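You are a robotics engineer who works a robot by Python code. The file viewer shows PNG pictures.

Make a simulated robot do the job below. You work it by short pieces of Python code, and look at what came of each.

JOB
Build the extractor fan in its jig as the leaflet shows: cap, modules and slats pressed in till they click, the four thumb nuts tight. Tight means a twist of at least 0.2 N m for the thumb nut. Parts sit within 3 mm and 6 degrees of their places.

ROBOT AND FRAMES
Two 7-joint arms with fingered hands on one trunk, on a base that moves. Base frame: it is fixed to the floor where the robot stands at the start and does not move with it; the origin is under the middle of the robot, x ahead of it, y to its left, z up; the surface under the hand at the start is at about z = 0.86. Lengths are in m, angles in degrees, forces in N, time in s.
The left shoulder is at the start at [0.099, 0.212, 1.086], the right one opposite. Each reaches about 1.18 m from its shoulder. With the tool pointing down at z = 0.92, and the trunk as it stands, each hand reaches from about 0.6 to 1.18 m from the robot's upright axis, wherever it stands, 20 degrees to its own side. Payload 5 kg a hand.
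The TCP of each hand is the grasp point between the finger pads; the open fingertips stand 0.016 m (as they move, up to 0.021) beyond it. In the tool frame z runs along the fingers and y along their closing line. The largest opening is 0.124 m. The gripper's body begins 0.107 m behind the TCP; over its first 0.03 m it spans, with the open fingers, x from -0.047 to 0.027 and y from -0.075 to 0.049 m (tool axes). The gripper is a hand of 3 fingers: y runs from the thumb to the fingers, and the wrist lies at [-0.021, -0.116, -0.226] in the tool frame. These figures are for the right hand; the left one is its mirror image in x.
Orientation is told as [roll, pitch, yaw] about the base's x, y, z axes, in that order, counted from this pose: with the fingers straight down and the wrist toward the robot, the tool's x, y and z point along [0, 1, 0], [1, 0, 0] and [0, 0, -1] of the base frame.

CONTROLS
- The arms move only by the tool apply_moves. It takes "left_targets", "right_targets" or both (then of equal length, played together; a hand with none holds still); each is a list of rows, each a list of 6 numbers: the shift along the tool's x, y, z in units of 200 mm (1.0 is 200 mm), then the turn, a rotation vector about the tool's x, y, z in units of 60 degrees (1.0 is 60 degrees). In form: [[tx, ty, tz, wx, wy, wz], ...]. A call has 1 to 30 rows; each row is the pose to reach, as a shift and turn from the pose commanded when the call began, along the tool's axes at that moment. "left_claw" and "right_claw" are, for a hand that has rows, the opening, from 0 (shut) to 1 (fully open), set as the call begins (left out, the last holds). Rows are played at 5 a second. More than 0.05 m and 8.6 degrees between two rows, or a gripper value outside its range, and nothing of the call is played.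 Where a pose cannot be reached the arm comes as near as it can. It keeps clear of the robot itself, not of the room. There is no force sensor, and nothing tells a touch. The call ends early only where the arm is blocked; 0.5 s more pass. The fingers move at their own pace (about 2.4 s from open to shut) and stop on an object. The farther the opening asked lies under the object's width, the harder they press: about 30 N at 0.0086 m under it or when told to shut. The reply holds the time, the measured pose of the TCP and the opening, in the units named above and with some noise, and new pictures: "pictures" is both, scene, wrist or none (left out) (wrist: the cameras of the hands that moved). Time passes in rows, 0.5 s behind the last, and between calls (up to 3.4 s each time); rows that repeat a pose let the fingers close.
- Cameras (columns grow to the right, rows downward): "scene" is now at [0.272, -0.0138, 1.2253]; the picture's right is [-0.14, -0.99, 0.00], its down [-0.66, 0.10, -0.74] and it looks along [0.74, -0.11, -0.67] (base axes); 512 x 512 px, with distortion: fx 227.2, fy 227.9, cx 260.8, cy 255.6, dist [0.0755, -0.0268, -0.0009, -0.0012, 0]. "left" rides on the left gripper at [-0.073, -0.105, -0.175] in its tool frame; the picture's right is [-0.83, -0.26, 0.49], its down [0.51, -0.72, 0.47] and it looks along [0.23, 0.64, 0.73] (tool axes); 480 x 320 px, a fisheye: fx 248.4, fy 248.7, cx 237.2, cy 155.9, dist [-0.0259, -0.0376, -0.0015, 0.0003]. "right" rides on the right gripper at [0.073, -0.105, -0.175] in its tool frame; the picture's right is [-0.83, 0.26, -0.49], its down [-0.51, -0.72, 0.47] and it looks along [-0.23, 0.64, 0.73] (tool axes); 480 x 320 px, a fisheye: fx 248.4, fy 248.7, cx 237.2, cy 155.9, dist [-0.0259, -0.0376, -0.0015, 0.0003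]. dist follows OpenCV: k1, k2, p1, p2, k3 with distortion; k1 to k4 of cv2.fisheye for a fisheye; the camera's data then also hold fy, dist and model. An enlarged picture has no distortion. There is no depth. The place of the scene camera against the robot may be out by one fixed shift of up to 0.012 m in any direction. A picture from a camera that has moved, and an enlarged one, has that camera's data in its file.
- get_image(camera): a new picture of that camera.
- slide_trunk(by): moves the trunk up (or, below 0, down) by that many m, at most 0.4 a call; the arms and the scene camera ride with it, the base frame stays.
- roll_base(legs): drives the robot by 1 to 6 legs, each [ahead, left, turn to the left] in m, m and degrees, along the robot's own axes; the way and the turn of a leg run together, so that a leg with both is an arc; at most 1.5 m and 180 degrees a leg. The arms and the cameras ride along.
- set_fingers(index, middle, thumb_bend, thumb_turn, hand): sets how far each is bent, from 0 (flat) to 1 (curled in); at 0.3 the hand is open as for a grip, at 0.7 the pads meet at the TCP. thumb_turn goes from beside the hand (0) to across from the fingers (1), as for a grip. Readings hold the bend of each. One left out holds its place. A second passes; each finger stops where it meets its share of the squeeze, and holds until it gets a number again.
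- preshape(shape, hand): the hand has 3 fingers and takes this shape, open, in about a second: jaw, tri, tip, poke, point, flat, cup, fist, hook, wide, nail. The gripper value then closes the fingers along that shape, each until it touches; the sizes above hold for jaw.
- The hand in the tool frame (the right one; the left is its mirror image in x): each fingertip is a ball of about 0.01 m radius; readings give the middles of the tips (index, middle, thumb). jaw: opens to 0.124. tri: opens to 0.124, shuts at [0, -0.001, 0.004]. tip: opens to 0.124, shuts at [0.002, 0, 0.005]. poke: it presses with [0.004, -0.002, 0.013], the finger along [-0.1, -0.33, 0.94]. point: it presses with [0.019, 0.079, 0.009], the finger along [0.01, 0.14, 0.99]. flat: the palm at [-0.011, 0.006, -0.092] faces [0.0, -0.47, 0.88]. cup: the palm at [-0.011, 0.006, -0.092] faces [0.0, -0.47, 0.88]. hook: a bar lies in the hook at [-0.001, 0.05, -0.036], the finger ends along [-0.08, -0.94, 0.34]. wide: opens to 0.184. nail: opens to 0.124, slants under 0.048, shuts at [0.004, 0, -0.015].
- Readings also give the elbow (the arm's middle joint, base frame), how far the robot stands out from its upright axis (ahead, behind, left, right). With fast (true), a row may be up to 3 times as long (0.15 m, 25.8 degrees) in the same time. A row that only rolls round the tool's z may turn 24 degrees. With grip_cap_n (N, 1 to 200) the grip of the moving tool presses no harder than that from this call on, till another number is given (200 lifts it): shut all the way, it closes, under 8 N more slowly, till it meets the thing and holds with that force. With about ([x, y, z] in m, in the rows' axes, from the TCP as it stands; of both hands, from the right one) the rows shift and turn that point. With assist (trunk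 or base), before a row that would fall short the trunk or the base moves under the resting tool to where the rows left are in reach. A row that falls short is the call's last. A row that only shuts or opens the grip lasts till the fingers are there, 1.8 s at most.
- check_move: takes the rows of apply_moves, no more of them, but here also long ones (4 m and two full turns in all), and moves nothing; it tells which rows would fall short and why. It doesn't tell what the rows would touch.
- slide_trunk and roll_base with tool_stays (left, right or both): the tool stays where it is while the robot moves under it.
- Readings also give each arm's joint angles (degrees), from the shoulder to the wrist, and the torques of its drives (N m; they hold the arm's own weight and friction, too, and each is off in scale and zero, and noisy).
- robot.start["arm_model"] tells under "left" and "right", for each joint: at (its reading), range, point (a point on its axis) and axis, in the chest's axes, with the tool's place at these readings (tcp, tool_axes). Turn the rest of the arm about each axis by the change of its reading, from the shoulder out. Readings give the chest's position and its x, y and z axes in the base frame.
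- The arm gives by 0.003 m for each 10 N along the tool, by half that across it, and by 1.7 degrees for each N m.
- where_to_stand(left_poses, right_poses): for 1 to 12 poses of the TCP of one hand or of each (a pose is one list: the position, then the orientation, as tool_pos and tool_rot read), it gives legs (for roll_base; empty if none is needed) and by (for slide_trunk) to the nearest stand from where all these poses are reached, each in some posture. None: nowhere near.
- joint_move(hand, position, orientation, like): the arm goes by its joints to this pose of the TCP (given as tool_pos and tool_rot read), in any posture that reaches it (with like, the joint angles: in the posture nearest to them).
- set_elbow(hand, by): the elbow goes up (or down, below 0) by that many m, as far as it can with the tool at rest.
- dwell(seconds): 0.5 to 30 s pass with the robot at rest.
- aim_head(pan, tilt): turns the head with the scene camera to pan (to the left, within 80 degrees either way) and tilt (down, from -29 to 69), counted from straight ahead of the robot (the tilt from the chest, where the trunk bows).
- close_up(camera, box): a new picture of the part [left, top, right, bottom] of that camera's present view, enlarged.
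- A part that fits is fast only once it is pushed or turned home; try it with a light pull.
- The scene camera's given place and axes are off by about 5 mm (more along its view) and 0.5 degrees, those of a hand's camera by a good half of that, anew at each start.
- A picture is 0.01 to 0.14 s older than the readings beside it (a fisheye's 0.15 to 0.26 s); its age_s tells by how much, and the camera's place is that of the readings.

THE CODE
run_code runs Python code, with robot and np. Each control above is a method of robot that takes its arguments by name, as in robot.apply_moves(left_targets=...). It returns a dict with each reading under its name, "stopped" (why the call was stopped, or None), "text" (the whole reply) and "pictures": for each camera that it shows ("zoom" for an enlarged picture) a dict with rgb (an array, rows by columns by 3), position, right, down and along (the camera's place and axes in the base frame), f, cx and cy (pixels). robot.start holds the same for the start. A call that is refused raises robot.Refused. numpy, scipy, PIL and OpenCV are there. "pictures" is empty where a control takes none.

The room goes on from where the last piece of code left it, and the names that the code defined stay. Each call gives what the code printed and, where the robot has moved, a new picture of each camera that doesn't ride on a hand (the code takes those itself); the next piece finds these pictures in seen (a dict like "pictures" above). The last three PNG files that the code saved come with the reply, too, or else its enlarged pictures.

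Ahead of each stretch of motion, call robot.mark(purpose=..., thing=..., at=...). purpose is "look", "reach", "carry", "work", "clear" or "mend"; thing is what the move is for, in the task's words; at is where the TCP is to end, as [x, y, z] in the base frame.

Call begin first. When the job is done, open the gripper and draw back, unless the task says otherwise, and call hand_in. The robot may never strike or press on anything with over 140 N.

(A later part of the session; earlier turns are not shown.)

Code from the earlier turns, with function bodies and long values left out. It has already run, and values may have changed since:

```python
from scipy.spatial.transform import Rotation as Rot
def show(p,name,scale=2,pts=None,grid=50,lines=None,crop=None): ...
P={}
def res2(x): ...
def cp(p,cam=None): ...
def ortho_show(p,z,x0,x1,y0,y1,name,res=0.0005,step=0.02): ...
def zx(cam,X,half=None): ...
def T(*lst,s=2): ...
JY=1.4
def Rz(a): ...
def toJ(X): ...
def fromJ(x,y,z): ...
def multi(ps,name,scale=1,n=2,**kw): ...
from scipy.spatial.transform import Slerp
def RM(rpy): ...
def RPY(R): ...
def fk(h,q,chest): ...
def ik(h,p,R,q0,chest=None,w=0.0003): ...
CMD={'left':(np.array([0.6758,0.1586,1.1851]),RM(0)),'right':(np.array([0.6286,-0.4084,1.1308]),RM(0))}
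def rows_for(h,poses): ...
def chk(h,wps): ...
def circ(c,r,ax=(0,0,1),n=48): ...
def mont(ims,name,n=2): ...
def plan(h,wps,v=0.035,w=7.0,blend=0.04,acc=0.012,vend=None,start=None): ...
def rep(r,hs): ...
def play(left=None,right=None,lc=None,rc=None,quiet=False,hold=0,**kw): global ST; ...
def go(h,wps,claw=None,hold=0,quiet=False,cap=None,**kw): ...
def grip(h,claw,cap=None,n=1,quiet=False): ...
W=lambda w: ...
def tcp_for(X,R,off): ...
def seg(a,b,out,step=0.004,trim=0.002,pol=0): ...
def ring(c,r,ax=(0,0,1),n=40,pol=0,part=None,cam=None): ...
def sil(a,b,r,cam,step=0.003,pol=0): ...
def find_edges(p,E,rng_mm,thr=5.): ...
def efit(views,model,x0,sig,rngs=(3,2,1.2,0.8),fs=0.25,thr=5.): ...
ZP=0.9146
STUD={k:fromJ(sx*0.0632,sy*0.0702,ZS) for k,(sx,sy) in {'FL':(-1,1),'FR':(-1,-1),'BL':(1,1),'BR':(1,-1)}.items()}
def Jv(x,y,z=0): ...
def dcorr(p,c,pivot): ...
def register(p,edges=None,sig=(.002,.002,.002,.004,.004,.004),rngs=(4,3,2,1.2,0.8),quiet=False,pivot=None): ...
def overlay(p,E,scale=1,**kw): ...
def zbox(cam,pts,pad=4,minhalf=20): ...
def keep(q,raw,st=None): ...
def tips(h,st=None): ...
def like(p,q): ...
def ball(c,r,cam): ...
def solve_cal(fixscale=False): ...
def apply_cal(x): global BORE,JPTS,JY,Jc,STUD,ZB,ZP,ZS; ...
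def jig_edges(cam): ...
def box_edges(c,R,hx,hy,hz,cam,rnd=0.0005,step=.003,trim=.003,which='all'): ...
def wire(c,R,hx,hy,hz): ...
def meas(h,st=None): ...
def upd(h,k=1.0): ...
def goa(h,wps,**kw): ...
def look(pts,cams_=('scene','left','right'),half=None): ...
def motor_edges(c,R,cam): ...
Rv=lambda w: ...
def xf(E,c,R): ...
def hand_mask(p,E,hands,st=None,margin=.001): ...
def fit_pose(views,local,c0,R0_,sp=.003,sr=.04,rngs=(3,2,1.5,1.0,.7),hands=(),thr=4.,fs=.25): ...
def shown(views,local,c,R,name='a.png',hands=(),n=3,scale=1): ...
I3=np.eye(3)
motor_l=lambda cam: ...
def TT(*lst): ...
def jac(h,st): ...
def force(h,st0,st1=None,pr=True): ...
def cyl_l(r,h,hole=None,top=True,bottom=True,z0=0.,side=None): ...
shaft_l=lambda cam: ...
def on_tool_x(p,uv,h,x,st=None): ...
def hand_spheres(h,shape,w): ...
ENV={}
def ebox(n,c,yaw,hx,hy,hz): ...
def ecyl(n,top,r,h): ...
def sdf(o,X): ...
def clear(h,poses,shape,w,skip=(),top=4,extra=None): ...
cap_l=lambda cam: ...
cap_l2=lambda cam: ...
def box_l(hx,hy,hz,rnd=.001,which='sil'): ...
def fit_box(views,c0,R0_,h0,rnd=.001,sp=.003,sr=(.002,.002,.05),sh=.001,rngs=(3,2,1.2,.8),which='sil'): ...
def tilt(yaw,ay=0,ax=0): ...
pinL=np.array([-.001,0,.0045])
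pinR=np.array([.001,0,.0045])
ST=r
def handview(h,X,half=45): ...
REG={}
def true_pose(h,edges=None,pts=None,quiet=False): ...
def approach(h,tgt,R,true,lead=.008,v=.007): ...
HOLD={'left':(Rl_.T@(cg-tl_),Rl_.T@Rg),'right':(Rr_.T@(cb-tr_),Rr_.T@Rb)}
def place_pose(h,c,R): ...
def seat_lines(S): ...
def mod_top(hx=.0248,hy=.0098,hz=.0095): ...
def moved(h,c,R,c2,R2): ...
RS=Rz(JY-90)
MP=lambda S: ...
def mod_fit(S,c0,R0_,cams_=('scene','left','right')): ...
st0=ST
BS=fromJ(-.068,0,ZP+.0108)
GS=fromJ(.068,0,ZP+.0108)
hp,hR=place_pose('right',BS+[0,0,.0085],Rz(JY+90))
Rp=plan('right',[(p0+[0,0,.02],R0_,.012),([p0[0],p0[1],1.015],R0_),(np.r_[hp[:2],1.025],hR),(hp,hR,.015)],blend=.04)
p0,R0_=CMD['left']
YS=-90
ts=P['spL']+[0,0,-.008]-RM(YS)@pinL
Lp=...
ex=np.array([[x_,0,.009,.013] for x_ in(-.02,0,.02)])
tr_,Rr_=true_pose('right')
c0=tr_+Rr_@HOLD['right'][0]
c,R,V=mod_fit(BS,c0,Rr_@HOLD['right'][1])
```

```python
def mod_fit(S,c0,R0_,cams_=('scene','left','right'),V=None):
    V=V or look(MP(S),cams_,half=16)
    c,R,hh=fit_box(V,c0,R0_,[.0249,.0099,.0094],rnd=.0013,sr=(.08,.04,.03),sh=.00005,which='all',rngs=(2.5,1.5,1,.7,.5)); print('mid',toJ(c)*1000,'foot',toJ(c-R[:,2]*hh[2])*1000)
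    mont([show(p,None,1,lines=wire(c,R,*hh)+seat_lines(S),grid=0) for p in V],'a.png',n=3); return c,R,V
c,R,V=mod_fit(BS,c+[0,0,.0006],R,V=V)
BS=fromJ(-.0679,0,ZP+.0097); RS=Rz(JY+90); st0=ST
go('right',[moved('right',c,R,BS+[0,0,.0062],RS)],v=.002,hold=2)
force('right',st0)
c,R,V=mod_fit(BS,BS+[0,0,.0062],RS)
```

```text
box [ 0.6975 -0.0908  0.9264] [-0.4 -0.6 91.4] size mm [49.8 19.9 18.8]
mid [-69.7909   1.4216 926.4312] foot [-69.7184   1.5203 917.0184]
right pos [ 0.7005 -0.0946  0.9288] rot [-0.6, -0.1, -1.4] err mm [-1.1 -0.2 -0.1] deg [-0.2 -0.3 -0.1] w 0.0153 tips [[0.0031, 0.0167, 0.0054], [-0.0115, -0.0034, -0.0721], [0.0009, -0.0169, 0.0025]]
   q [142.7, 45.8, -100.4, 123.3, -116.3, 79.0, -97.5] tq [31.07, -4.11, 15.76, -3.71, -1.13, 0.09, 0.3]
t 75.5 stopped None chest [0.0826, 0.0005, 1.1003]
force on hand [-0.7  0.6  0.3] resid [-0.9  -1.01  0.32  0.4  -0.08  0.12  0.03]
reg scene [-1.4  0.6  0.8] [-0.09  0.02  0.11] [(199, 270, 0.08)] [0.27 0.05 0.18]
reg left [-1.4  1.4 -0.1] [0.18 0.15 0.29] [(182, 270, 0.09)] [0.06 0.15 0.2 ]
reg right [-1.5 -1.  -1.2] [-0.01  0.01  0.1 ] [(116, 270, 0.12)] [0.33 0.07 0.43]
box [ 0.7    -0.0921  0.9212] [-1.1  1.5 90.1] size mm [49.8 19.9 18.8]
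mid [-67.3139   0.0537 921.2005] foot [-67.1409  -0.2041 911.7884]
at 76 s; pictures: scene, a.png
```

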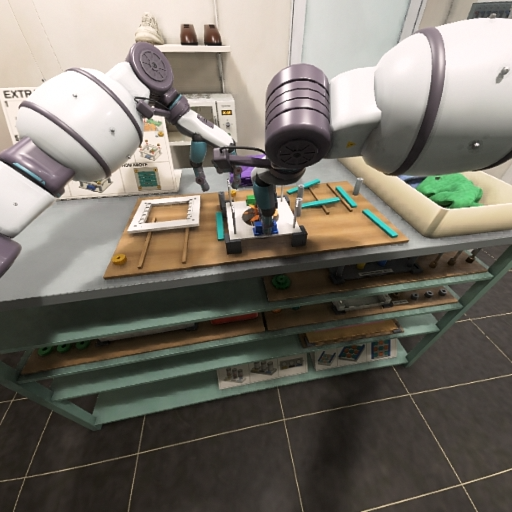

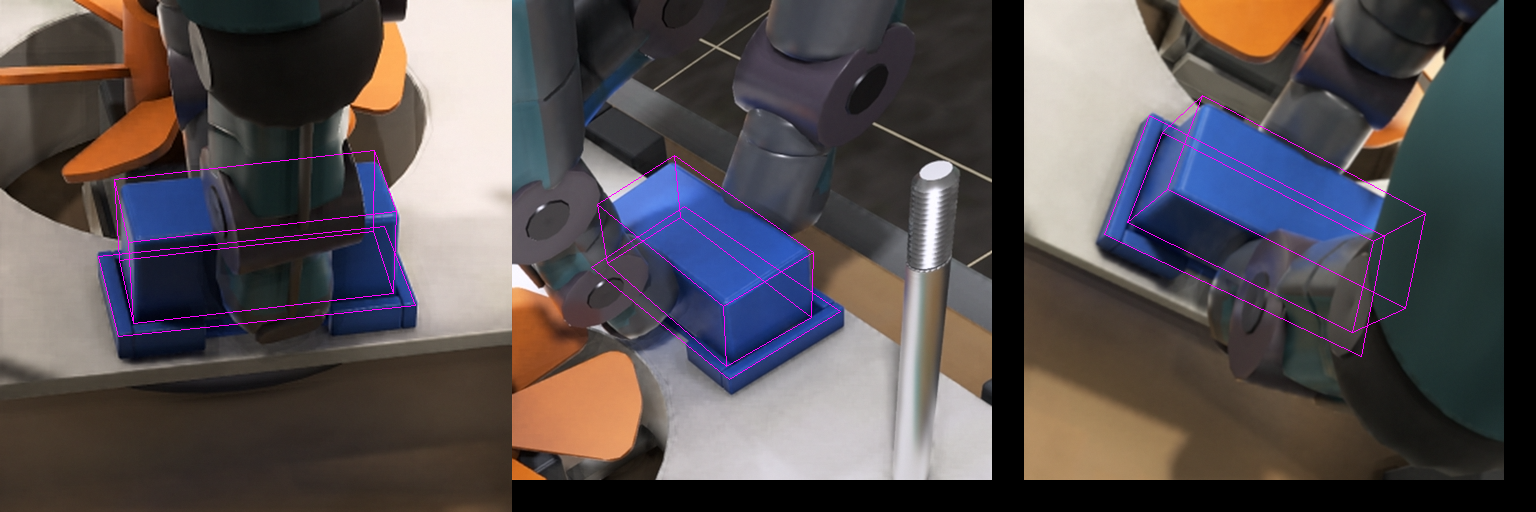

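```python
robot.mark(purpose='work',thing='blue module',at=list(meas('right')[0]-[0,0,.006]))
Rm=Slerp([0,1],Rot.from_matrix([R,RS]))(.75).as_matrix(); cf=c-R[:,2]*.0094
a1=moved('right',cf,R,BS+Jv(0,0,-.0094+.0057),Rm); a2=(a1[0]+[0,0,-.0015],a1[1]); a3=(a1[0]+[0,0,-.0035],a1[1])
play(right=[a1,a1,a2,a3],hold=1)
force('right',st0)
c,R,V=mod_fit(BS,BS+[0,0,.003],RS)
```

```text
right pos [ 0.7004 -0.0951  0.9261] rot [0.6, 0.8, -0.5] err mm [-0.7 -0.6  0.3] deg [-0.1 -0.3 -0.1] w 0.0153 tips [[0.0031, 0.0167, 0.0054], [-0.0115, -0.0034, -0.0721], [0.0009, -0.0169, 0.0025]]
   q [142.1, 46.5, -100.0, 123.1, -115.5, 77.5, -98.7] tq [30.88, -3.32, 14.8, -2.34, -0.63, -0.04, 0.2]
t 76.6 stopped None chest [0.0824, 0.0004, 1.1003]
force on hand [1.1 0.4 1.2] resid [-0.23  0.17 -0.05  0.75 -0.09 -0.02 -0.04]
reg scene [-1.4  0.6  0.8] [-0.09 -0.01  0.1 ] [(199, 270, 0.1)] [0.27 0.05 0.18]
reg left [-1.1  1.6 -0.4] [0.17 0.17 0.31] [(181, 270, 0.11)] [0.06 0.15 0.21]
reg right [-0.5  0.2 -0.1] [-0.03  0.08 -0.02] [(113, 270, 0.11)] [0.31 0.06 0.42]
box [ 0.6993 -0.092   0.9197] [ 1.   0.8 91.5] size mm [49.8 19.9 18.8]
mid [-67.9908   0.2523 919.7108] foot [-68.1492   0.1119 910.2936]
at 77 s; pictures: scene, a.png
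```

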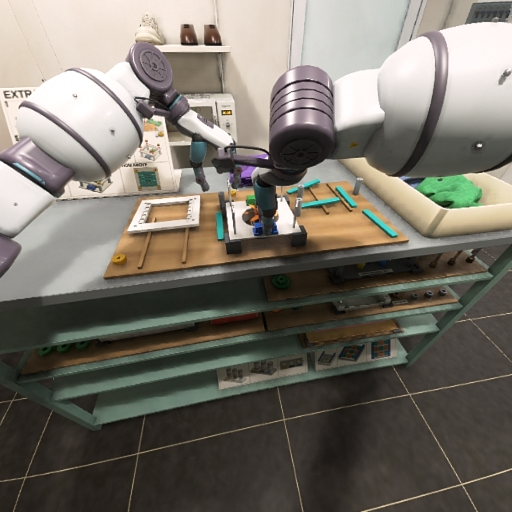

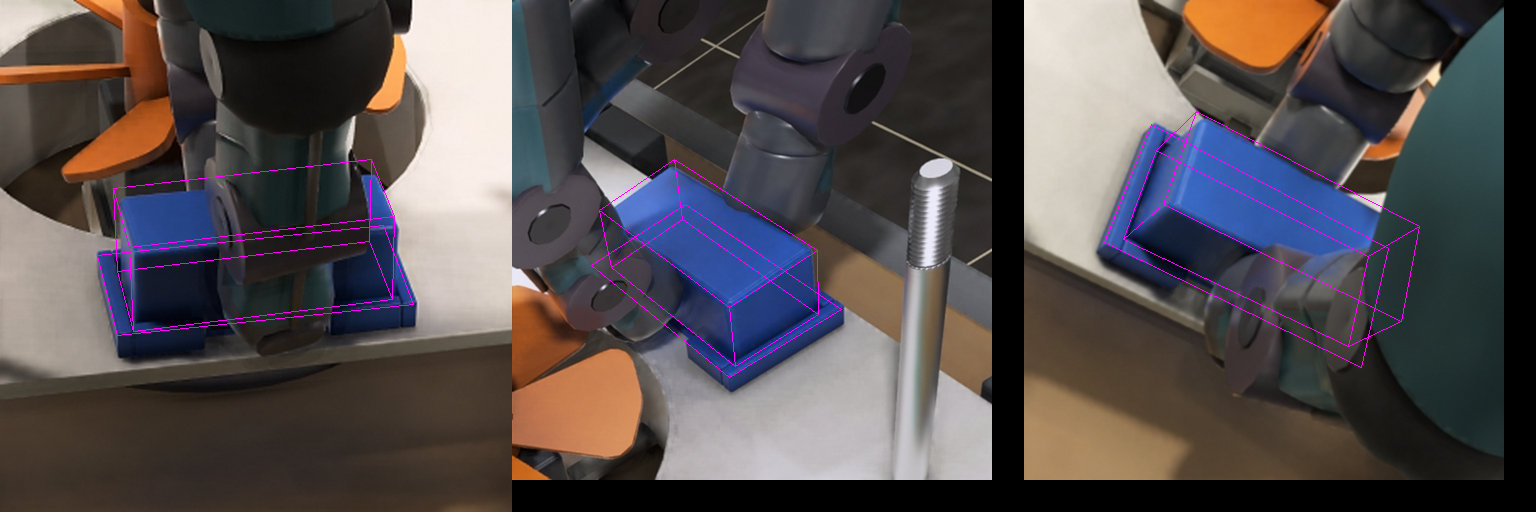

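```python
p0,R0_=CMD['right']
go('right',[(p0+[0,0,-.0135],R0_)],v=.003,hold=1,cap=26,claw=W(.006))
force('right',st0)
c,R,V=mod_fit(BS,BS,RS)
```

```text
right pos [ 0.7001 -0.0935  0.9234] rot [0.9, 0.4, -0.6] err mm [-1.   1.  11.1] deg [ 0.2 -0.7 -0.2] w 0.0161 tips [[0.0031, 0.0167, 0.0054], [-0.0115, -0.0034, -0.0721], [0.0009, -0.0169, 0.0025]]
   q [141.5, 46.6, -99.9, 123.2, -116.4, 77.2, -98.2] tq [18.23, -3.56, 3.76, -0.26, 1.43, 0.9, -0.13]
t 78.0 stopped None chest [0.0802, 0.0003, 1.1001]
force on hand [ 0.9  1.1 22.2] resid [-0.25  0.19 -0.12  1.11 -0.14 -0.03 -0.06]
reg scene [-0.9 -0.1  0.6] [-0.12  0.28 -0.18] [(193, 270, 0.09)] [0.28 0.05 0.19]
reg left [ 0.3 -0.1 -0.7] [0.09 0.52 0.04] [(177, 270, 0.11)] [0.07 0.15 0.21]
reg right [-0.7 -1.  -2. ] [-0.08  0.19 -0.19] [(122, 270, 0.13)] [0.31 0.07 0.42]
box [ 0.6993 -0.0915  0.9179] [-1.3  1.  91.6] size mm [49.8 19.9 18.8]
mid [-68.0003   0.7537 917.9395] foot [-67.79     0.5829 908.5253]
at 78 s; pictures: scene, a.png
```

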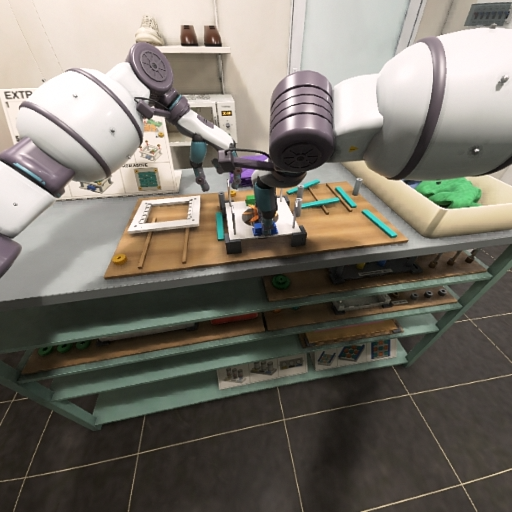

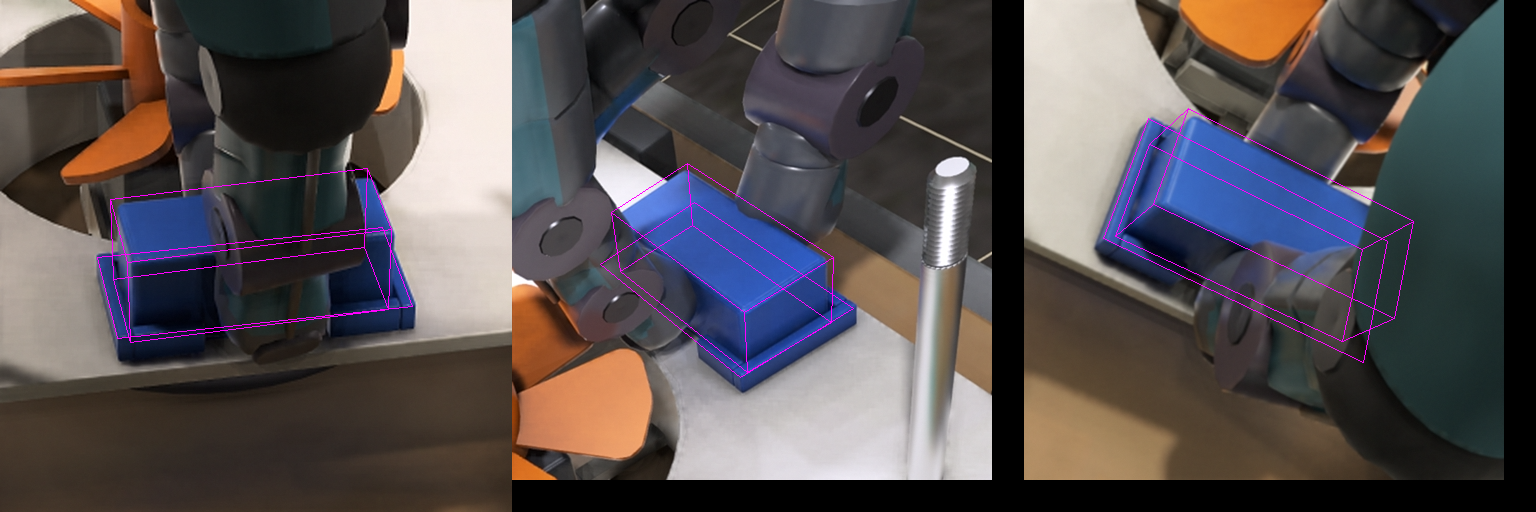

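```python
p0,R0_=CMD['right']
go('right',[(p0+[0,0,.0150],R0_)],v=.004,hold=1,cap=15)
force('right',st0)
c,R,V=mod_fit(BS,BS+[0,0,.001],RS)
```

```text
right pos [ 0.7008 -0.0947  0.9259] rot [0.7, 1.0, -0.6] err mm [-0.3 -0.2 -1.4] deg [-0.  -0.1 -0.2] w 0.0156 tips [[0.0021, 0.0169, 0.0054], [-0.0115, -0.0034, -0.0721], [0.0003, -0.0169, 0.003]]
   q [141.7, 46.6, -99.5, 123.1, -115.5, 77.7, -98.7] tq [32.87, -1.4, 16.4, -3.35, -0.86, 0.47, 0.23]
t 79.2 stopped None chest [0.0825, -0.0003, 1.1]
force on hand [ 2.1  2.9 -2.8] resid [-0.49  0.7   0.14  0.22 -0.   -0.01  0.07]
reg scene [-0.8  0.5  0.8] [-0.15 -0.06 -0.18] [(195, 270, 0.09)] [0.27 0.05 0.19]
reg left [ 0.1 -0.4 -0.3] [ 0.14  0.27 -0.06] [(181, 270, 0.08)] [0.06 0.14 0.2 ]
reg right [ 0.7 -0.9 -1.3] [-0.04  0.02 -0.24] [(120, 270, 0.11)] [0.32 0.06 0.43]
box [ 0.6994 -0.0914  0.9181] [-1.5  0.8 91.8] size mm [49.8 19.9 18.9]
mid [-67.9491   0.7679 918.1152] foot [-67.7048   0.6404 908.6914]
at 79 s; pictures: scene, a.png
```

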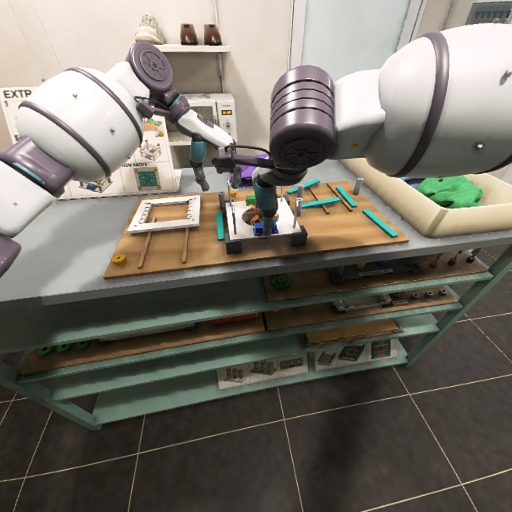

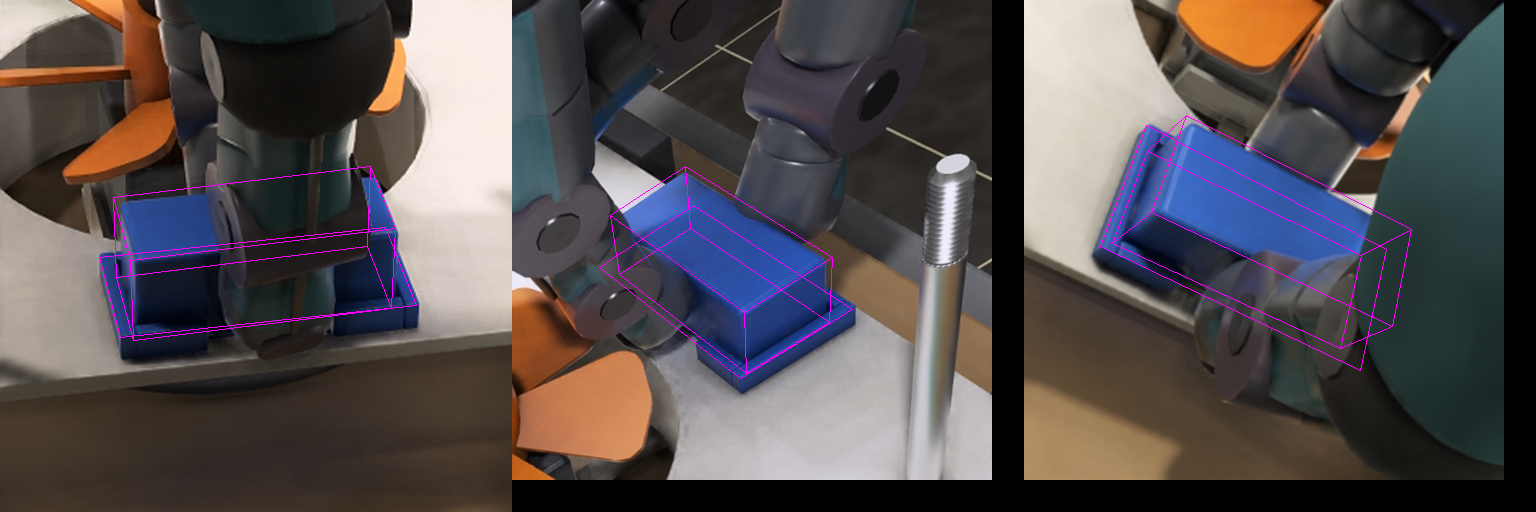

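```python
p0,R0_=CMD['right']
go('right',[(p0+[0,0,.0025],R0_)],v=.002,hold=1)
force('right',st0)
c,R,V=mod_fit(BS,BS+[0,0,.002],RS)
```

```text
right pos [ 0.6993 -0.0949  0.9272] rot [0.7, 1.0, -0.6] err mm [-1.8 -0.4 -2.6] deg [-0.  -0.1 -0.2] w 0.0155 tips [[0.0021, 0.0169, 0.0054], [-0.0115, -0.0034, -0.0721], [0.0003, -0.0169, 0.003]]
   q [141.8, 46.6, -99.5, 123.0, -115.3, 77.8, -98.8] tq [34.41, -2.95, 17.25, -3.54, -1.19, 0.11, 0.18]
t 80.0 stopped None chest [0.0823, -0.0005, 1.1001]
force on hand [ 1.2  1.7 -4.2] resid [ 0.07 -0.34 -0.07  0.32 -0.06 -0.   -0.07]
reg scene [-1.   0.6  0.3] [-0.06 -0.48 -0.19] [(198, 270, 0.09)] [0.27 0.05 0.19]
reg left [-0.2 -0.2 -0.7] [ 0.17 -0.24 -0.05] [(184, 270, 0.09)] [0.06 0.15 0.2 ]
reg right [-1.5 -1.3 -1.1] [-0.04 -0.24 -0.24] [(124, 270, 0.14)] [0.3  0.07 0.42]
box [ 0.6993 -0.0916  0.9184] [-1.3  0.8 91.7] size mm [49.8 19.9 18.8]
mid [-67.9887   0.6377 918.3617] foot [-67.7712   0.5084 908.9404]
at 80 s; pictures: scene, a.png
```

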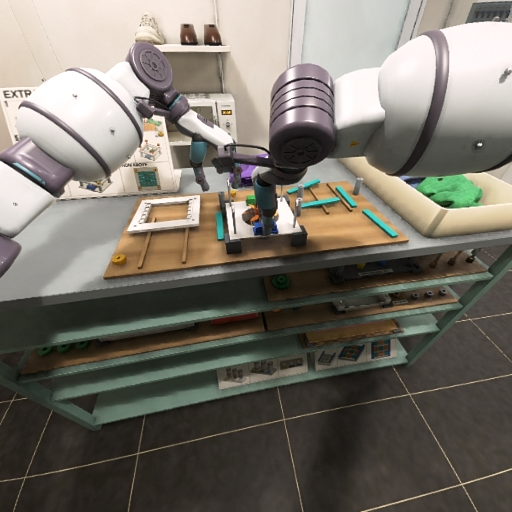

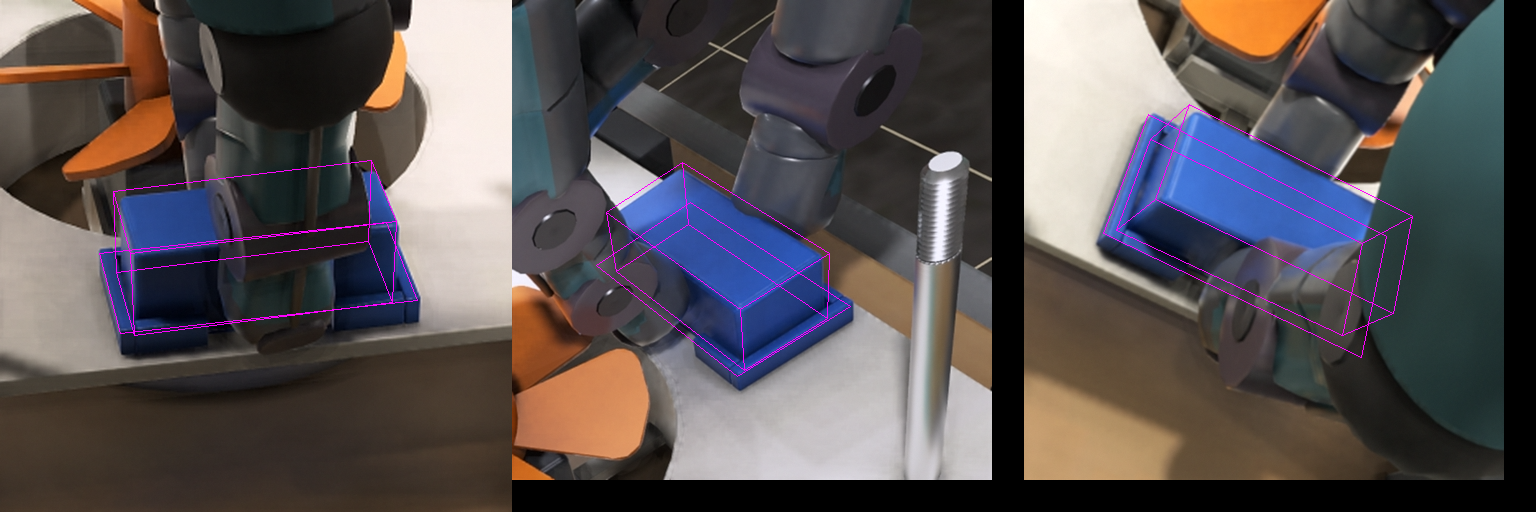

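```python
p0,R0_=CMD['right']
robot.mark(purpose='clear',thing='blue module',at=list(meas('right')[0]))
play(right=[(p0+[0,0,-.003],R0_),(p0+[0,0,-.0045],R0_)],quiet=True)
grip('right',W(.029),quiet=True)
ebox('blue',BS,JY,.01,.025,.01); ecyl('blades',fromJ(0,0,.924),.036,.015)
sp_l=cyl_l(.009,.049,hole=None)
tl_,Rl_=true_pose('left')
a=like(handview('left',P['spL']-[0,0,.015],45),REG['left'])
c,R=fit_pose([a],sp_l,P['spL'],I3,sp=np.array([.003,.003,.0005]),sr=.001,hands=['left']); P['spL']=c
ts=c+[0,0,-.008]-RM(YS)@pinL
YR=-58; t3=P['spR3']+[0,0,-.008]-RM(YR)@pinR; p0,R0_=CMD['right']
Rp=plan('right',[(p0+[0,0,.025],R0_,.01),([p0[0],p0[1],1.02],R0_),([t3[0],t3[1],1.02],YR),(t3+[0,0,.028],YR,.02)],blend=.04)
Lp=approach('left',ts,RM(YS),tl_,lead=.01,v=.004)
print(len(Rp),len(Lp),clear('right',Rp,'tip',.03,skip=['blue']),'|',clear('left',Lp,'tip',.034,skip=['spL'])); print(chk('right',Rp[::3]+[Rp[-1]]))
robot.mark(purpose='reach',thing='spacers',at=list(ts))
play(left=Lp,right=Rp,lc=W(.031),rc=W(.032),hold=1)
tl_,Rl_=true_pose('left'); print((tl_-ts)*1000)
a=like(handview('left',P['spL']-[0,0,.015],45),REG['left']); b=handview('right',P['spR3']-[0,0,.015],45); s=cp(zbox('scene',[P['spR3']],minhalf=22))
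mont([show(p,None,1,lines=[circ(P[k],.009),circ(P[k]-[0,0,.049],.009)]) for p,k in((a,'spL'),(b,'spR3'),(s,'spR3'))],'a.png',n=3)
```

```text
reg left [-0.  -0.2 -0.1] [0.14 0.25 0.06] [(186, 270, 0.1)] [0.06 0.14 0.19]
  true-read mm [ 0.  -0.2 -0.3]
fit [0.8787 0.0045 0.922 ] shift mm [0.6 0.5 0.2] xyz deg [ 0. -0. -0.] [(105, 119)] sd [0.17 0.24 0.44] [0.1 0.1 0.1]
20 7 blades -3.7 (row 0, [0.002 0.028 0.009]); cap 5.3 (row 0, [ 0.005  0.037 -0.022]); hub 10.3 (row 0, [ 0.004  0.033 -0.014]); plate 11.2 (row 0, [0.002 0.028 0.011]) | blkx11 7.9 (row 6, [-0.002  0.028  0.005]); blky11 15.8 (row 6, [-0.002  0.028  0.005]); nutB2 16.2 (row 6, [-0.002  0.031  0.011]); plate 19.6 (row 6, [-0.002  0.028  0.005])
every row is in reach
right fingertips at the last pose, as now bent (base frame): [[0.908, -0.44, 0.942], [0.881, -0.422, 1.007], [0.881, -0.399, 0.944]]
left pos [0.8827 0.0052 0.9193] rot [0.0, -0.3, -89.9] err mm [ 1.9 -1.1  0. ] deg [-0.3 -0.   0.1] w 0.0325 tips [[-0.002, 0.0251, 0.0048], [0.0129, -0.0043, -0.0572], [0.0001, -0.0258, 0.0032]]
   q [113.7, 20.8, -57.4, 66.1, 95.5, -85.5, -48.2] tq [47.42, 2.39, 11.21, 7.88, 1.21, 0.46, 0.64]
right pos [ 0.8922 -0.4217  0.9479] rot [0.1, -0.3, -58.2] err mm [-2.5 -2.1  0.8] deg [-0.2 -0.2 -0.2] w 0.0322 tips [[0.0021, 0.0246, 0.0052], [-0.0127, -0.0044, -0.057], [0.0004, -0.0272, 0.0025]]
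   q [142.8, 49.0, -104.9, 84.3, -116.2, 90.4, -87.7] tq [39.05, -6.69, 16.18, -3.03, -1.07, 0.06, 0.35]
t 86.6 stopped None chest [0.0817, 0.0003, 1.0978]
reg left [-0.4  0.4 -0.2] [ 0.09  0.03 -0.03] [(209, 270, 0.09)] [0.06 0.14 0.17]
  true-read mm [-0.4  0.4 -0.1]
[2.5975 1.0945 0.7776]
at 87 s; pictures: scene, a.png
```

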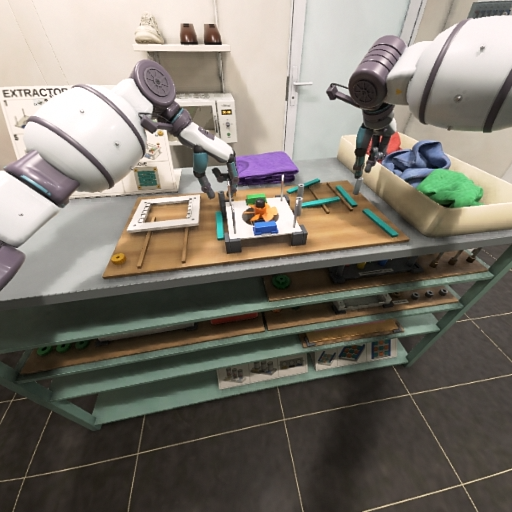

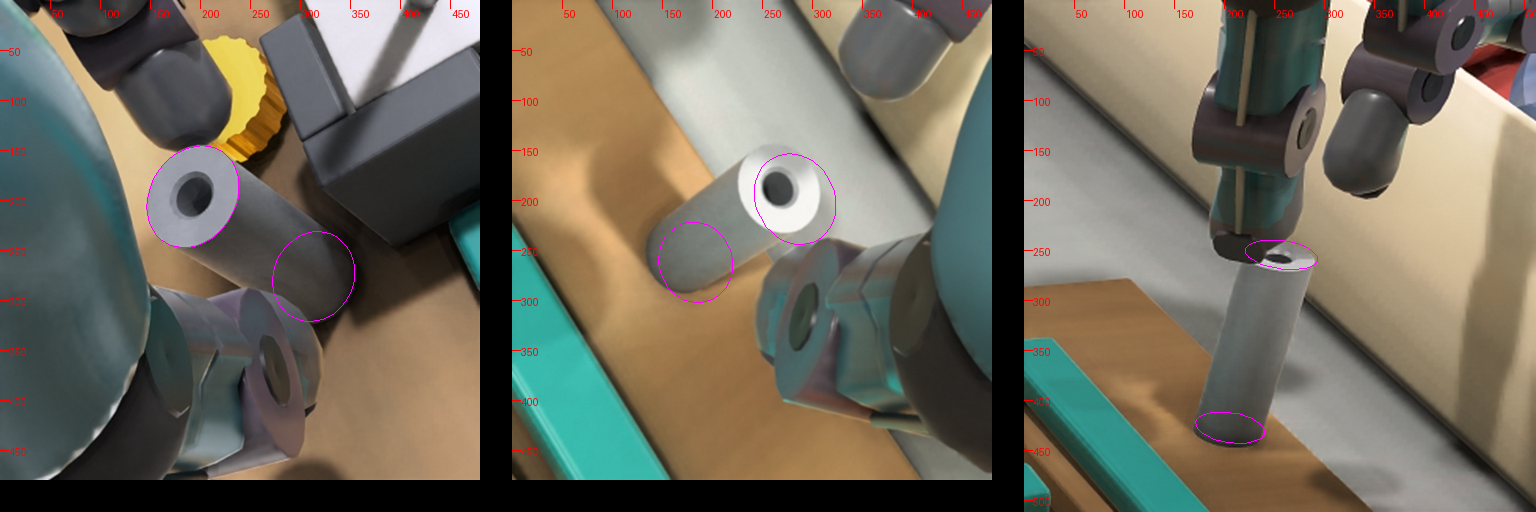

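```python
def in_tool(h,X,local,half=45,R0_=I3,sr=.001,sp=(.004,.004,.002),name=None):
    p=handview(h,X,half); c,R=fit_pose([p],local,X,R0_,sp=np.array(sp),sr=sr,hands=[h],rngs=(5,3,2,1.2,.7)); pos,Rh=meas(h)
    print('  in tool',(Rh.T@(c-pos)*1000).round(1)); return c,R,p
sp_c=cyl_l(.009,.049,z0=.015)
c,R,p=in_tool('right',P['spR3']-[0,0,.015]+[.003,.001,0],sp_c); c=c+[0,0,.015]
t3=c+[0,0,-.008]-RM(YR)@pinR
Rp=approach('right',t3,RM(YR),meas('right')[0],lead=.01,v=.005)
p0,R0_=CMD['left']; d=ts-tl_
play(left=[(p0+d*.9,R0_)]*3,right=Rp[:3],quiet=True)
play(left=[(p0+d*.9,R0_)]*4,right=Rp[3:]+[Rp[-1]],lc=W(.010),grip_cap_n=10)
c1,R1,p1=in_tool('left',P['spL']-[0,0,.015],sp_c,sr=.01); c2,R2,p2=in_tool('right',c-[0,0,.015],sp_c)
mont([show(p,None,1,lines=[circ(c_+[0,0,.015],.009),circ(c_-[0,0,.034],.009)]) for p,c_ in((p1,c1),(p2,c2))],'a.png',n=3)
```

```text
fit [ 0.899  -0.4181  0.9062] shift mm [ 0.5 -0.1 -1.4] xyz deg [0. 0. 0.] [(104, 119)] sd [0.05 0.45 0.8 ] [0.1 0.1 0.1]
  in tool [ 7.6  0.3 41.7]
left pos [0.8793 0.0049 0.919 ] rot [0.0, -0.3, -89.9] err mm [ 0.8 -0.4  0.4] deg [-0.3 -0.   0.1] w 0.0173 tips [[-0.0026, 0.0165, 0.0047], [0.0127, -0.004, -0.0577], [-0.0002, -0.0169, 0.0031]]
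   q [113.6, 20.9, -57.4, 66.5, 95.4, -85.5, -47.8] tq [47.31, 2.65, 11.16, 7.91, 1.18, 0.56, 0.67]
right pos [ 0.9008 -0.4166  0.9179] rot [0.1, -0.3, -58.2] err mm [ 0.1 -0.1  1.1] deg [-0.2 -0.2 -0.2] w 0.0322 tips [[0.0021, 0.0246, 0.0052], [-0.0127, -0.0044, -0.057], [0.0004, -0.0272, 0.0025]]
   q [140.4, 48.3, -105.2, 83.7, -117.3, 88.6, -86.3] tq [39.04, -5.32, 15.75, -2.86, -1.05, 0.15, 0.25]
t 89.0 stopped None chest [0.0815, 0.0005, 1.0979]
fit [0.8779 0.0043 0.9099] shift mm [-0.9 -0.1  2.9] xyz deg [0.7 0.7 0. ] [(69, 79)] sd [0.37 0.6  1.01] [0.3 0.3 0.6]
  in tool [-1.4  0.5  9.1]
fit [ 0.8977 -0.4198  0.9078] shift mm [-1.3 -1.7  1.6] xyz deg [0. 0. 0.] [(80, 95)] sd [0.07 0.69 0.92] [0.1 0.1 0.1]
  in tool [-4.4  1.1 10.1]
at 89 s; pictures: scene, a.png
```

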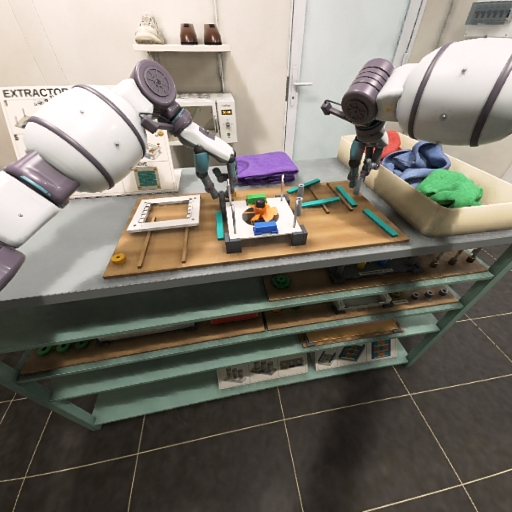

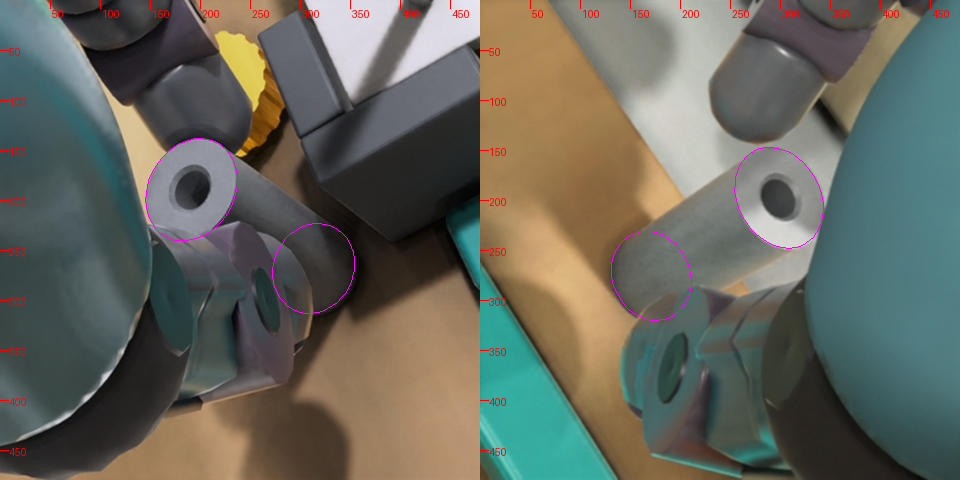

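```python
ENV.pop('spL'); HOLD['left']=(np.array([-.0013,.0003,-.004]),RM(YS).T)   # the spacer's top
hp,hR=place_pose('left',STUD['BL']+[0,0,.049+.005],I3); p0,R0_=CMD['left']
Lp=plan('left',[(p0+[0,0,.02],R0_,.012),([p0[0],p0[1],hp[2]+.014],R0_),(hp+[0,0,.014],hR,.02),(hp,hR,.008)],blend=.02)
SPX=np.array([[0,0,z_,.009] for z_ in(.005,.02,.037)])
print(len(Lp),clear('left',Lp,'tip',.018,extra=SPX))
p0,R0_=CMD['right']; Rp=plan('right',[(p0+R0_@[-.0047,.001,0],R0_)],v=.003)
robot.mark(purpose='carry',thing='spacer',at=list(hp-[0,0,.079]))
play(left=Lp,right=Rp,hold=2)
c2,R2,p2=in_tool('right',c2,sp_c)
def sp_fit(h,X,cams_,c0=None,R0_=I3):
    if c0 is None: pos,Rh=true_pose(h,quiet=True); c0=pos+Rh@HOLD[h][0]
    V=look([c0+[0,0,.008],c0-[0,0,.075],c0+[.012,.012,-.03],c0-[.012,.012,.03]],cams_,half=14)
    c,R=fit_pose(V,sp_c,c0-[0,0,.015],R0_,sr=.03,hands=[h],thr=3.); t=c+R[:,2]*.015; b=c-R[:,2]*.034; print('foot - stud tip',((b-X)*1000).round(1),'tilt',np.degrees(R[:2,2]).round(1))
    mont([show(p,None,1,lines=[circ(t,.009,R[:,2]),circ(b,.009,R[:,2]),[X-[0,0,.074],X]],grid=0) for p in V],'a.png',n=3); return t,b,R
t,b,R=sp_fit('left',STUD['BL'],('scene','left'))
```

```text
10 studBL 4.0 (row 9, [0.    0.    0.037]); blky11 7.7 (row 0, [0.    0.    0.037]); blkx11 8.1 (row 0, [0.    0.    0.037]); board 10.2 (row 0, [0.    0.    0.037])
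left pos [ 0.831  -0.0213  1.03  ] rot [0.0, -0.3, -89.9] err mm [ 0.  -3.3 -0.3] deg [-0.3 -0.   0.1] w 0.015 tips [[-0.003, 0.0165, 0.005], [0.0122, -0.0025, -0.0708], [-0.0016, -0.0167, 0.0026]]
   q [119.2, 21.2, -56.0, 73.3, 98.2, -89.2, -37.8] tq [46.17, 1.81, 11.74, 5.84, 1.04, 0.57, 0.66]
right pos [ 0.8973 -0.4204  0.9174] rot [0.1, -0.3, -58.2] err mm [ 0.1 -0.6  0.6] deg [-0.2 -0.2 -0.2] w 0.0322 tips [[0.0021, 0.0246, 0.0052], [-0.0127, -0.0044, -0.057], [0.0004, -0.0272, 0.0025]]
   q [139.7, 48.8, -105.0, 84.1, -117.7, 88.4, -86.3] tq [38.45, -5.3, 15.95, -2.69, -1.07, 0.1, 0.29]
t 91.6 stopped None chest [0.0822, -0.0003, 1.1033]
fit [ 0.8977 -0.4188  0.9081] shift mm [-0.   1.1  0.3] xyz deg [0. 0. 0.] [(87, 100)] sd [0.07 0.56 0.79] [0.1 0.1 0.1]
  in tool [ 1.2 -1.3  9.3]
reg scene [-0.7  0.6  1.1] [-0.07  0.06 -0.08] [(218, 270, 0.08)] [0.25 0.05 0.18]
reg left [-1.1  1.6 -0.6] [-0.04  0.12  0.05] [(222, 270, 0.11)] [0.06 0.13 0.29]
fit [ 0.8306 -0.0201  1.0185] shift mm [ 1.8 -0.2  0.3] xyz deg [1.8 1.2 0. ] [(75, 92), (57, 73)] sd [0.09 0.08 0.1 ] [0.2 0.3 1.7]
foot - stud tip [ 0.2 -0.8  4.2] tilt [ 1.2 -1.8]
at 92 s; pictures: scene, a.png
```

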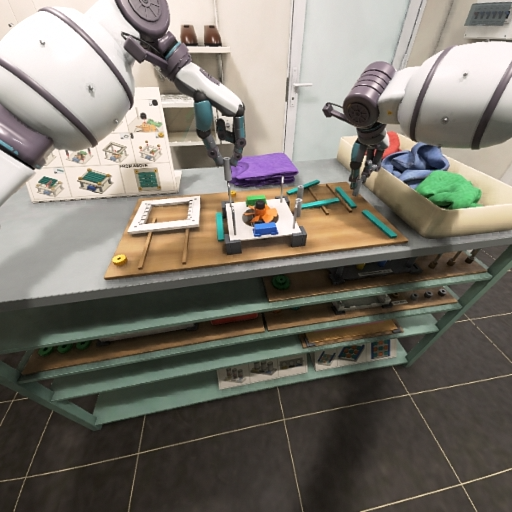

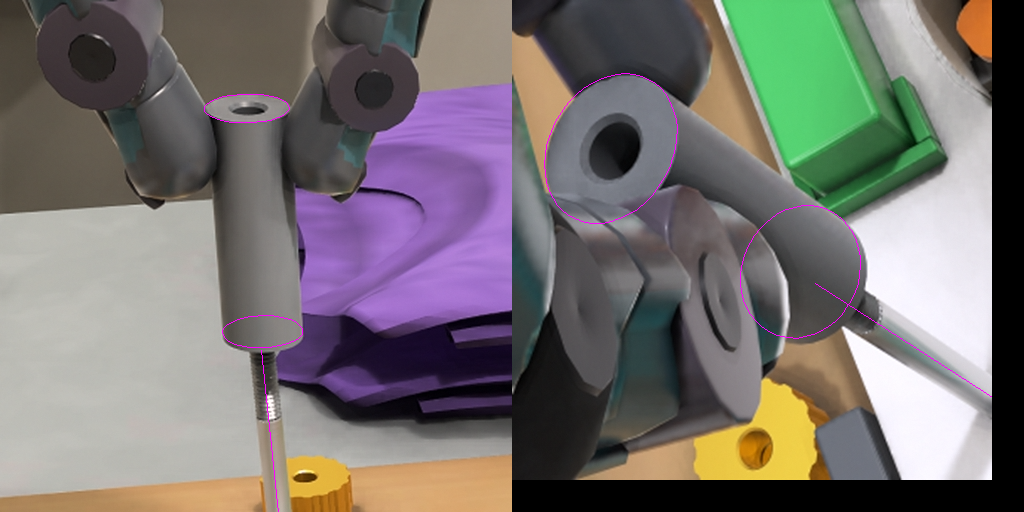

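```python
sp_c=cyl_l(.009,.05,z0=.015)
def upright(R):
    a=np.cross(R[:,2],[0,0,1]); return Rv(a/np.linalg.norm(a)*np.arcsin(np.linalg.norm(a)))@R
def sp_start(h,X,b,R,depth=.008):
    Ru=upright(R); return plan(h,[moved(h,b,R,X+[0,0,.003],Ru),moved(h,b,R,X-[0,0,depth],Ru)],v=.003,blend=.0005)
st0=ST; Lp=sp_start('left',STUD['BL'],b,R)
play(left=Lp,right=[CMD['right']],rc=W(.010),grip_cap_n=10)
force('left',st0)
def sp_fit(h,X,cams_,c0=None,R0_=I3):
    if c0 is None: pos,Rh=true_pose(h,quiet=True); c0=pos+Rh@HOLD[h][0]
    V=look([c0+[0,0,.008],c0-[0,0,.075],c0+[.012,.012,-.03],c0-[.012,.012,.03]],cams_,half=14)
    c,R=fit_pose(V,sp_c,c0-[0,0,.015],R0_,sr=.03,hands=[h],thr=3.); t=c+R[:,2]*.015; b=c-R[:,2]*.035; print('foot - stud tip',((b-X)*1000).round(1),'tilt',np.degrees(R[:2,2]).round(1))
    mont([show(p,None,1,lines=[circ(t,.009,R[:,2]),circ(b,.009,R[:,2]),[X-[0,0,.074],X]],grid=0) for p in V],'a.png',n=3); return t,b,R
t,b,R=sp_fit('left',STUD['BL'],('scene','left'),c0=STUD['BL']+[0,0,.041])
c2,R2,p2=in_tool('right',c2,sp_c,sr=.01)
```

```text
left pos [ 0.8309 -0.0169  1.0164] rot [1.4, -1.7, -90.1] err mm [ 1.  -1.1 -1.6] deg [ 0.1 -0.2 -0.1] w 0.015 tips [[-0.003, 0.0165, 0.005], [0.0122, -0.0025, -0.0708], [-0.0016, -0.0167, 0.0026]]
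   q [117.2, 22.7, -55.2, 75.9, 97.6, -87.1, -38.4] tq [45.96, 3.53, 12.06, 5.78, 0.99, 0.5, 0.65]
right pos [ 0.8975 -0.4203  0.9172] rot [0.1, -0.3, -58.2] err mm [ 0.3 -0.5  0.4] deg [-0.2 -0.2 -0.2] w 0.0166 tips [[0.0025, 0.0159, 0.0054], [-0.0118, -0.0049, -0.0645], [0.0, -0.0178, 0.0025]]
   q [139.7, 48.8, -105.0, 84.1, -117.7, 88.4, -86.3] tq [38.36, -5.62, 15.67, -2.63, -0.99, 0.17, 0.29]
t 93.1 stopped None chest [0.0824, -0.0002, 1.1032]
force on hand [-0.1 -1.2 -0.6] resid [-0.65  0.85 -0.02  0.18  0.07  0.07  0.01]
reg scene [-0.6  0.5  1. ] [-0.05  0.05 -0.07] [(209, 270, 0.08)] [0.26 0.05 0.18]
reg left [-0.6  0.8 -1.5] [-0.    0.07 -0.01] [(216, 270, 0.1)] [0.06 0.14 0.26]
fit [ 0.8291 -0.0171  1.0056] shift mm [-0.6  1.2 -0.6] xyz deg [-1.2 -1.2  0. ] [(85, 94), (75, 78)] sd [0.08 0.07 0.09] [0.2 0.2 1.7]
foot - stud tip [ 0.1  0.5 -9.6] tilt [-1.2  1.2]
fit [ 0.8971 -0.4169  0.9094] shift mm [-0.6  1.8  1.4] xyz deg [0.5 0.1 0. ] [(69, 77)] sd [0.07 0.75 1.05] [0.4 0.2 0.6]
  in tool [ 1.4 -3.1  7.7]
at 93 s; pictures: scene, a.png
```

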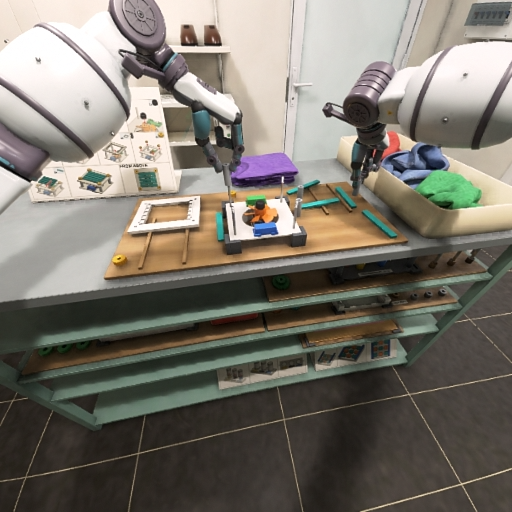

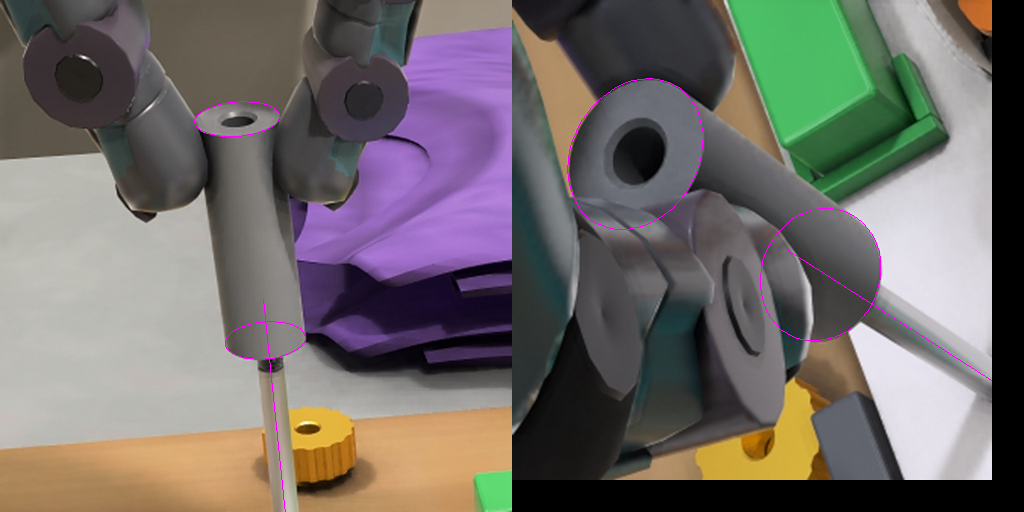

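```python
def sp_down(h,X,t,b,R,gap=.001):
    Ru=upright(R); Rm=Slerp([0,1],Rot.from_matrix([R,Ru]))(.5).as_matrix()
    a=moved(h,t,R,np.r_[X[:2],t[2]-.012],Rm); e=moved(h,t,R,np.r_[X[:2],ZP+.05+gap],Rm); return plan(h,[a,e],v=.011,blend=.003)
play(left=sp_down('left',STUD['BL'],t,b,R)); force('left',st0)
robot.mark(purpose='clear',thing='spacer',at=list(meas('left')[0]))
grip('left',W(.034),quiet=True)
ecyl('spBL',np.r_[STUD['BL'][:2],ZP+.05],.009,.05)
p0,R0_=CMD['left']; Lp=plan('left',[(p0+[0,0,.02],R0_,.015),([p0[0],p0[1],1.035],R0_),([.79,.23,1.03],-30)],blend=.03)
ENV.pop('spR3'); HOLD['right']=(np.array([.0013,-.0005,-.0045]),RM(YR).T)
hp,hR=place_pose('right',STUD['FL']+[0,0,.05+.005],I3); p0,R0_=CMD['right']
Rp=plan('right',[(p0+[0,0,.02],R0_,.012),([p0[0],p0[1],hp[2]+.03],R0_),(hp+[0,0,.025],hR),(hp,hR,.008)],blend=.04)
Rp=[CMD['right']]*3+Rp
print(len(Lp),len(Rp),clear('left',Lp,'tip',.034,skip=['spBL']),'|',clear('right',Rp,'tip',.018,extra=SPX))
robot.mark(purpose='carry',thing='spacer',at=list(hp-[0,0,.079]))
play(left=Lp,right=Rp,hold=2)
t,b,R=sp_fit('right',STUD['FL'],('scene','right','left'))
```

```text
left pos [ 0.8288 -0.0175  0.9555] rot [0.9, -1.2, -90.0] err mm [-2.  -0.2  0.8] deg [-0.  -0.3  0. ] w 0.0134 tips [[-0.003, 0.0165, 0.005], [0.0122, -0.0025, -0.0708], [-0.0015, -0.016, 0.0038]]
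   q [113.2, 23.6, -56.9, 77.6, 95.8, -84.2, -39.6] tq [46.18, 2.78, 12.39, 7.92, 1.34, 0.27, 0.68]
t 94.8 stopped None chest [0.0814, 0.0009, 1.1026]
force on hand [ 1.8 -1.  -1.3] resid [-0.72  0.71  0.14  1.59 -0.04  0.05 -0.06]
14 25 studBL 14.1 (row 0, [-0.002  0.028  0.005]); green 27.4 (row 0, [-0.002  0.031  0.011]); blky11 39.4 (row 0, [-0.    -0.031  0.011]); plate 43.3 (row 0, [-0.002  0.031  0.011]) | board -2.0 (row 0, [0.    0.    0.037]); studFL 4.5 (row 24, [0.    0.    0.037]); basket 32.2 (row 0, [-0.013  0.034 -0.054]); studBR 58.7 (row 15, [0.    0.    0.037])
left pos [0.7885 0.229  1.0325] rot [0.2, -0.2, -30.1] err mm [-1.5 -1.   2.5] deg [ 0.1 -0.3 -0.1] w 0.0327 tips [[-0.0014, 0.0266, 0.0045], [0.0128, -0.0036, -0.0569], [0.0002, -0.0286, 0.0038]]
   q [115.5, 52.5, -54.5, 102.8, 78.4, -82.2, 16.1] tq [35.31, 5.61, 13.31, 2.36, -0.06, 0.9, 0.65]
right pos [ 0.7008 -0.0243  1.0315] rot [0.1, -0.3, -58.2] err mm [-0.2 -2.1  0.7] deg [-0.2 -0.2 -0.2] w 0.0165 tips [[0.0025, 0.0159, 0.0054], [-0.0124, -0.0036, -0.0711], [-0.0008, -0.0181, 0.003]]
   q [153.6, 22.4, -101.5, 105.4, -91.5, 110.3, -46.1] tq [35.34, -0.2, 14.25, -6.39, -0.75, 0.99, 0.26]
t 102.1 stopped None chest [0.0827, 0.0001, 1.1007]
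reg scene [-0.6  0.5  0.8] [-0.06 -0.01 -0.1 ] [(182, 270, 0.07)] [0.29 0.06 0.19]
reg right [ 0.4 -1.4 -1.8] [ 0.32 -0.1  -0.03] [(159, 270, 0.17)] [0.08 0.2  0.36]
reg left [-0.8  1.3  0.2] [0.14 0.03 0.02] [(135, 270, 0.22)] [0.12 0.38 0.4 ]
fit [ 0.7016 -0.0229  1.0233] shift mm [-0.2  2.4  3.9] xyz deg [ 1.4  0.2 -0. ] [(32, 94), (80, 83), (43, 76)] sd [0.06 0.1  0.11] [0.2 0.2 1.7]
foot - stud tip [-0.3 -0.9  8. ] tilt [ 0.2 -1.4]
at 102 s; pictures: scene, a.png
```

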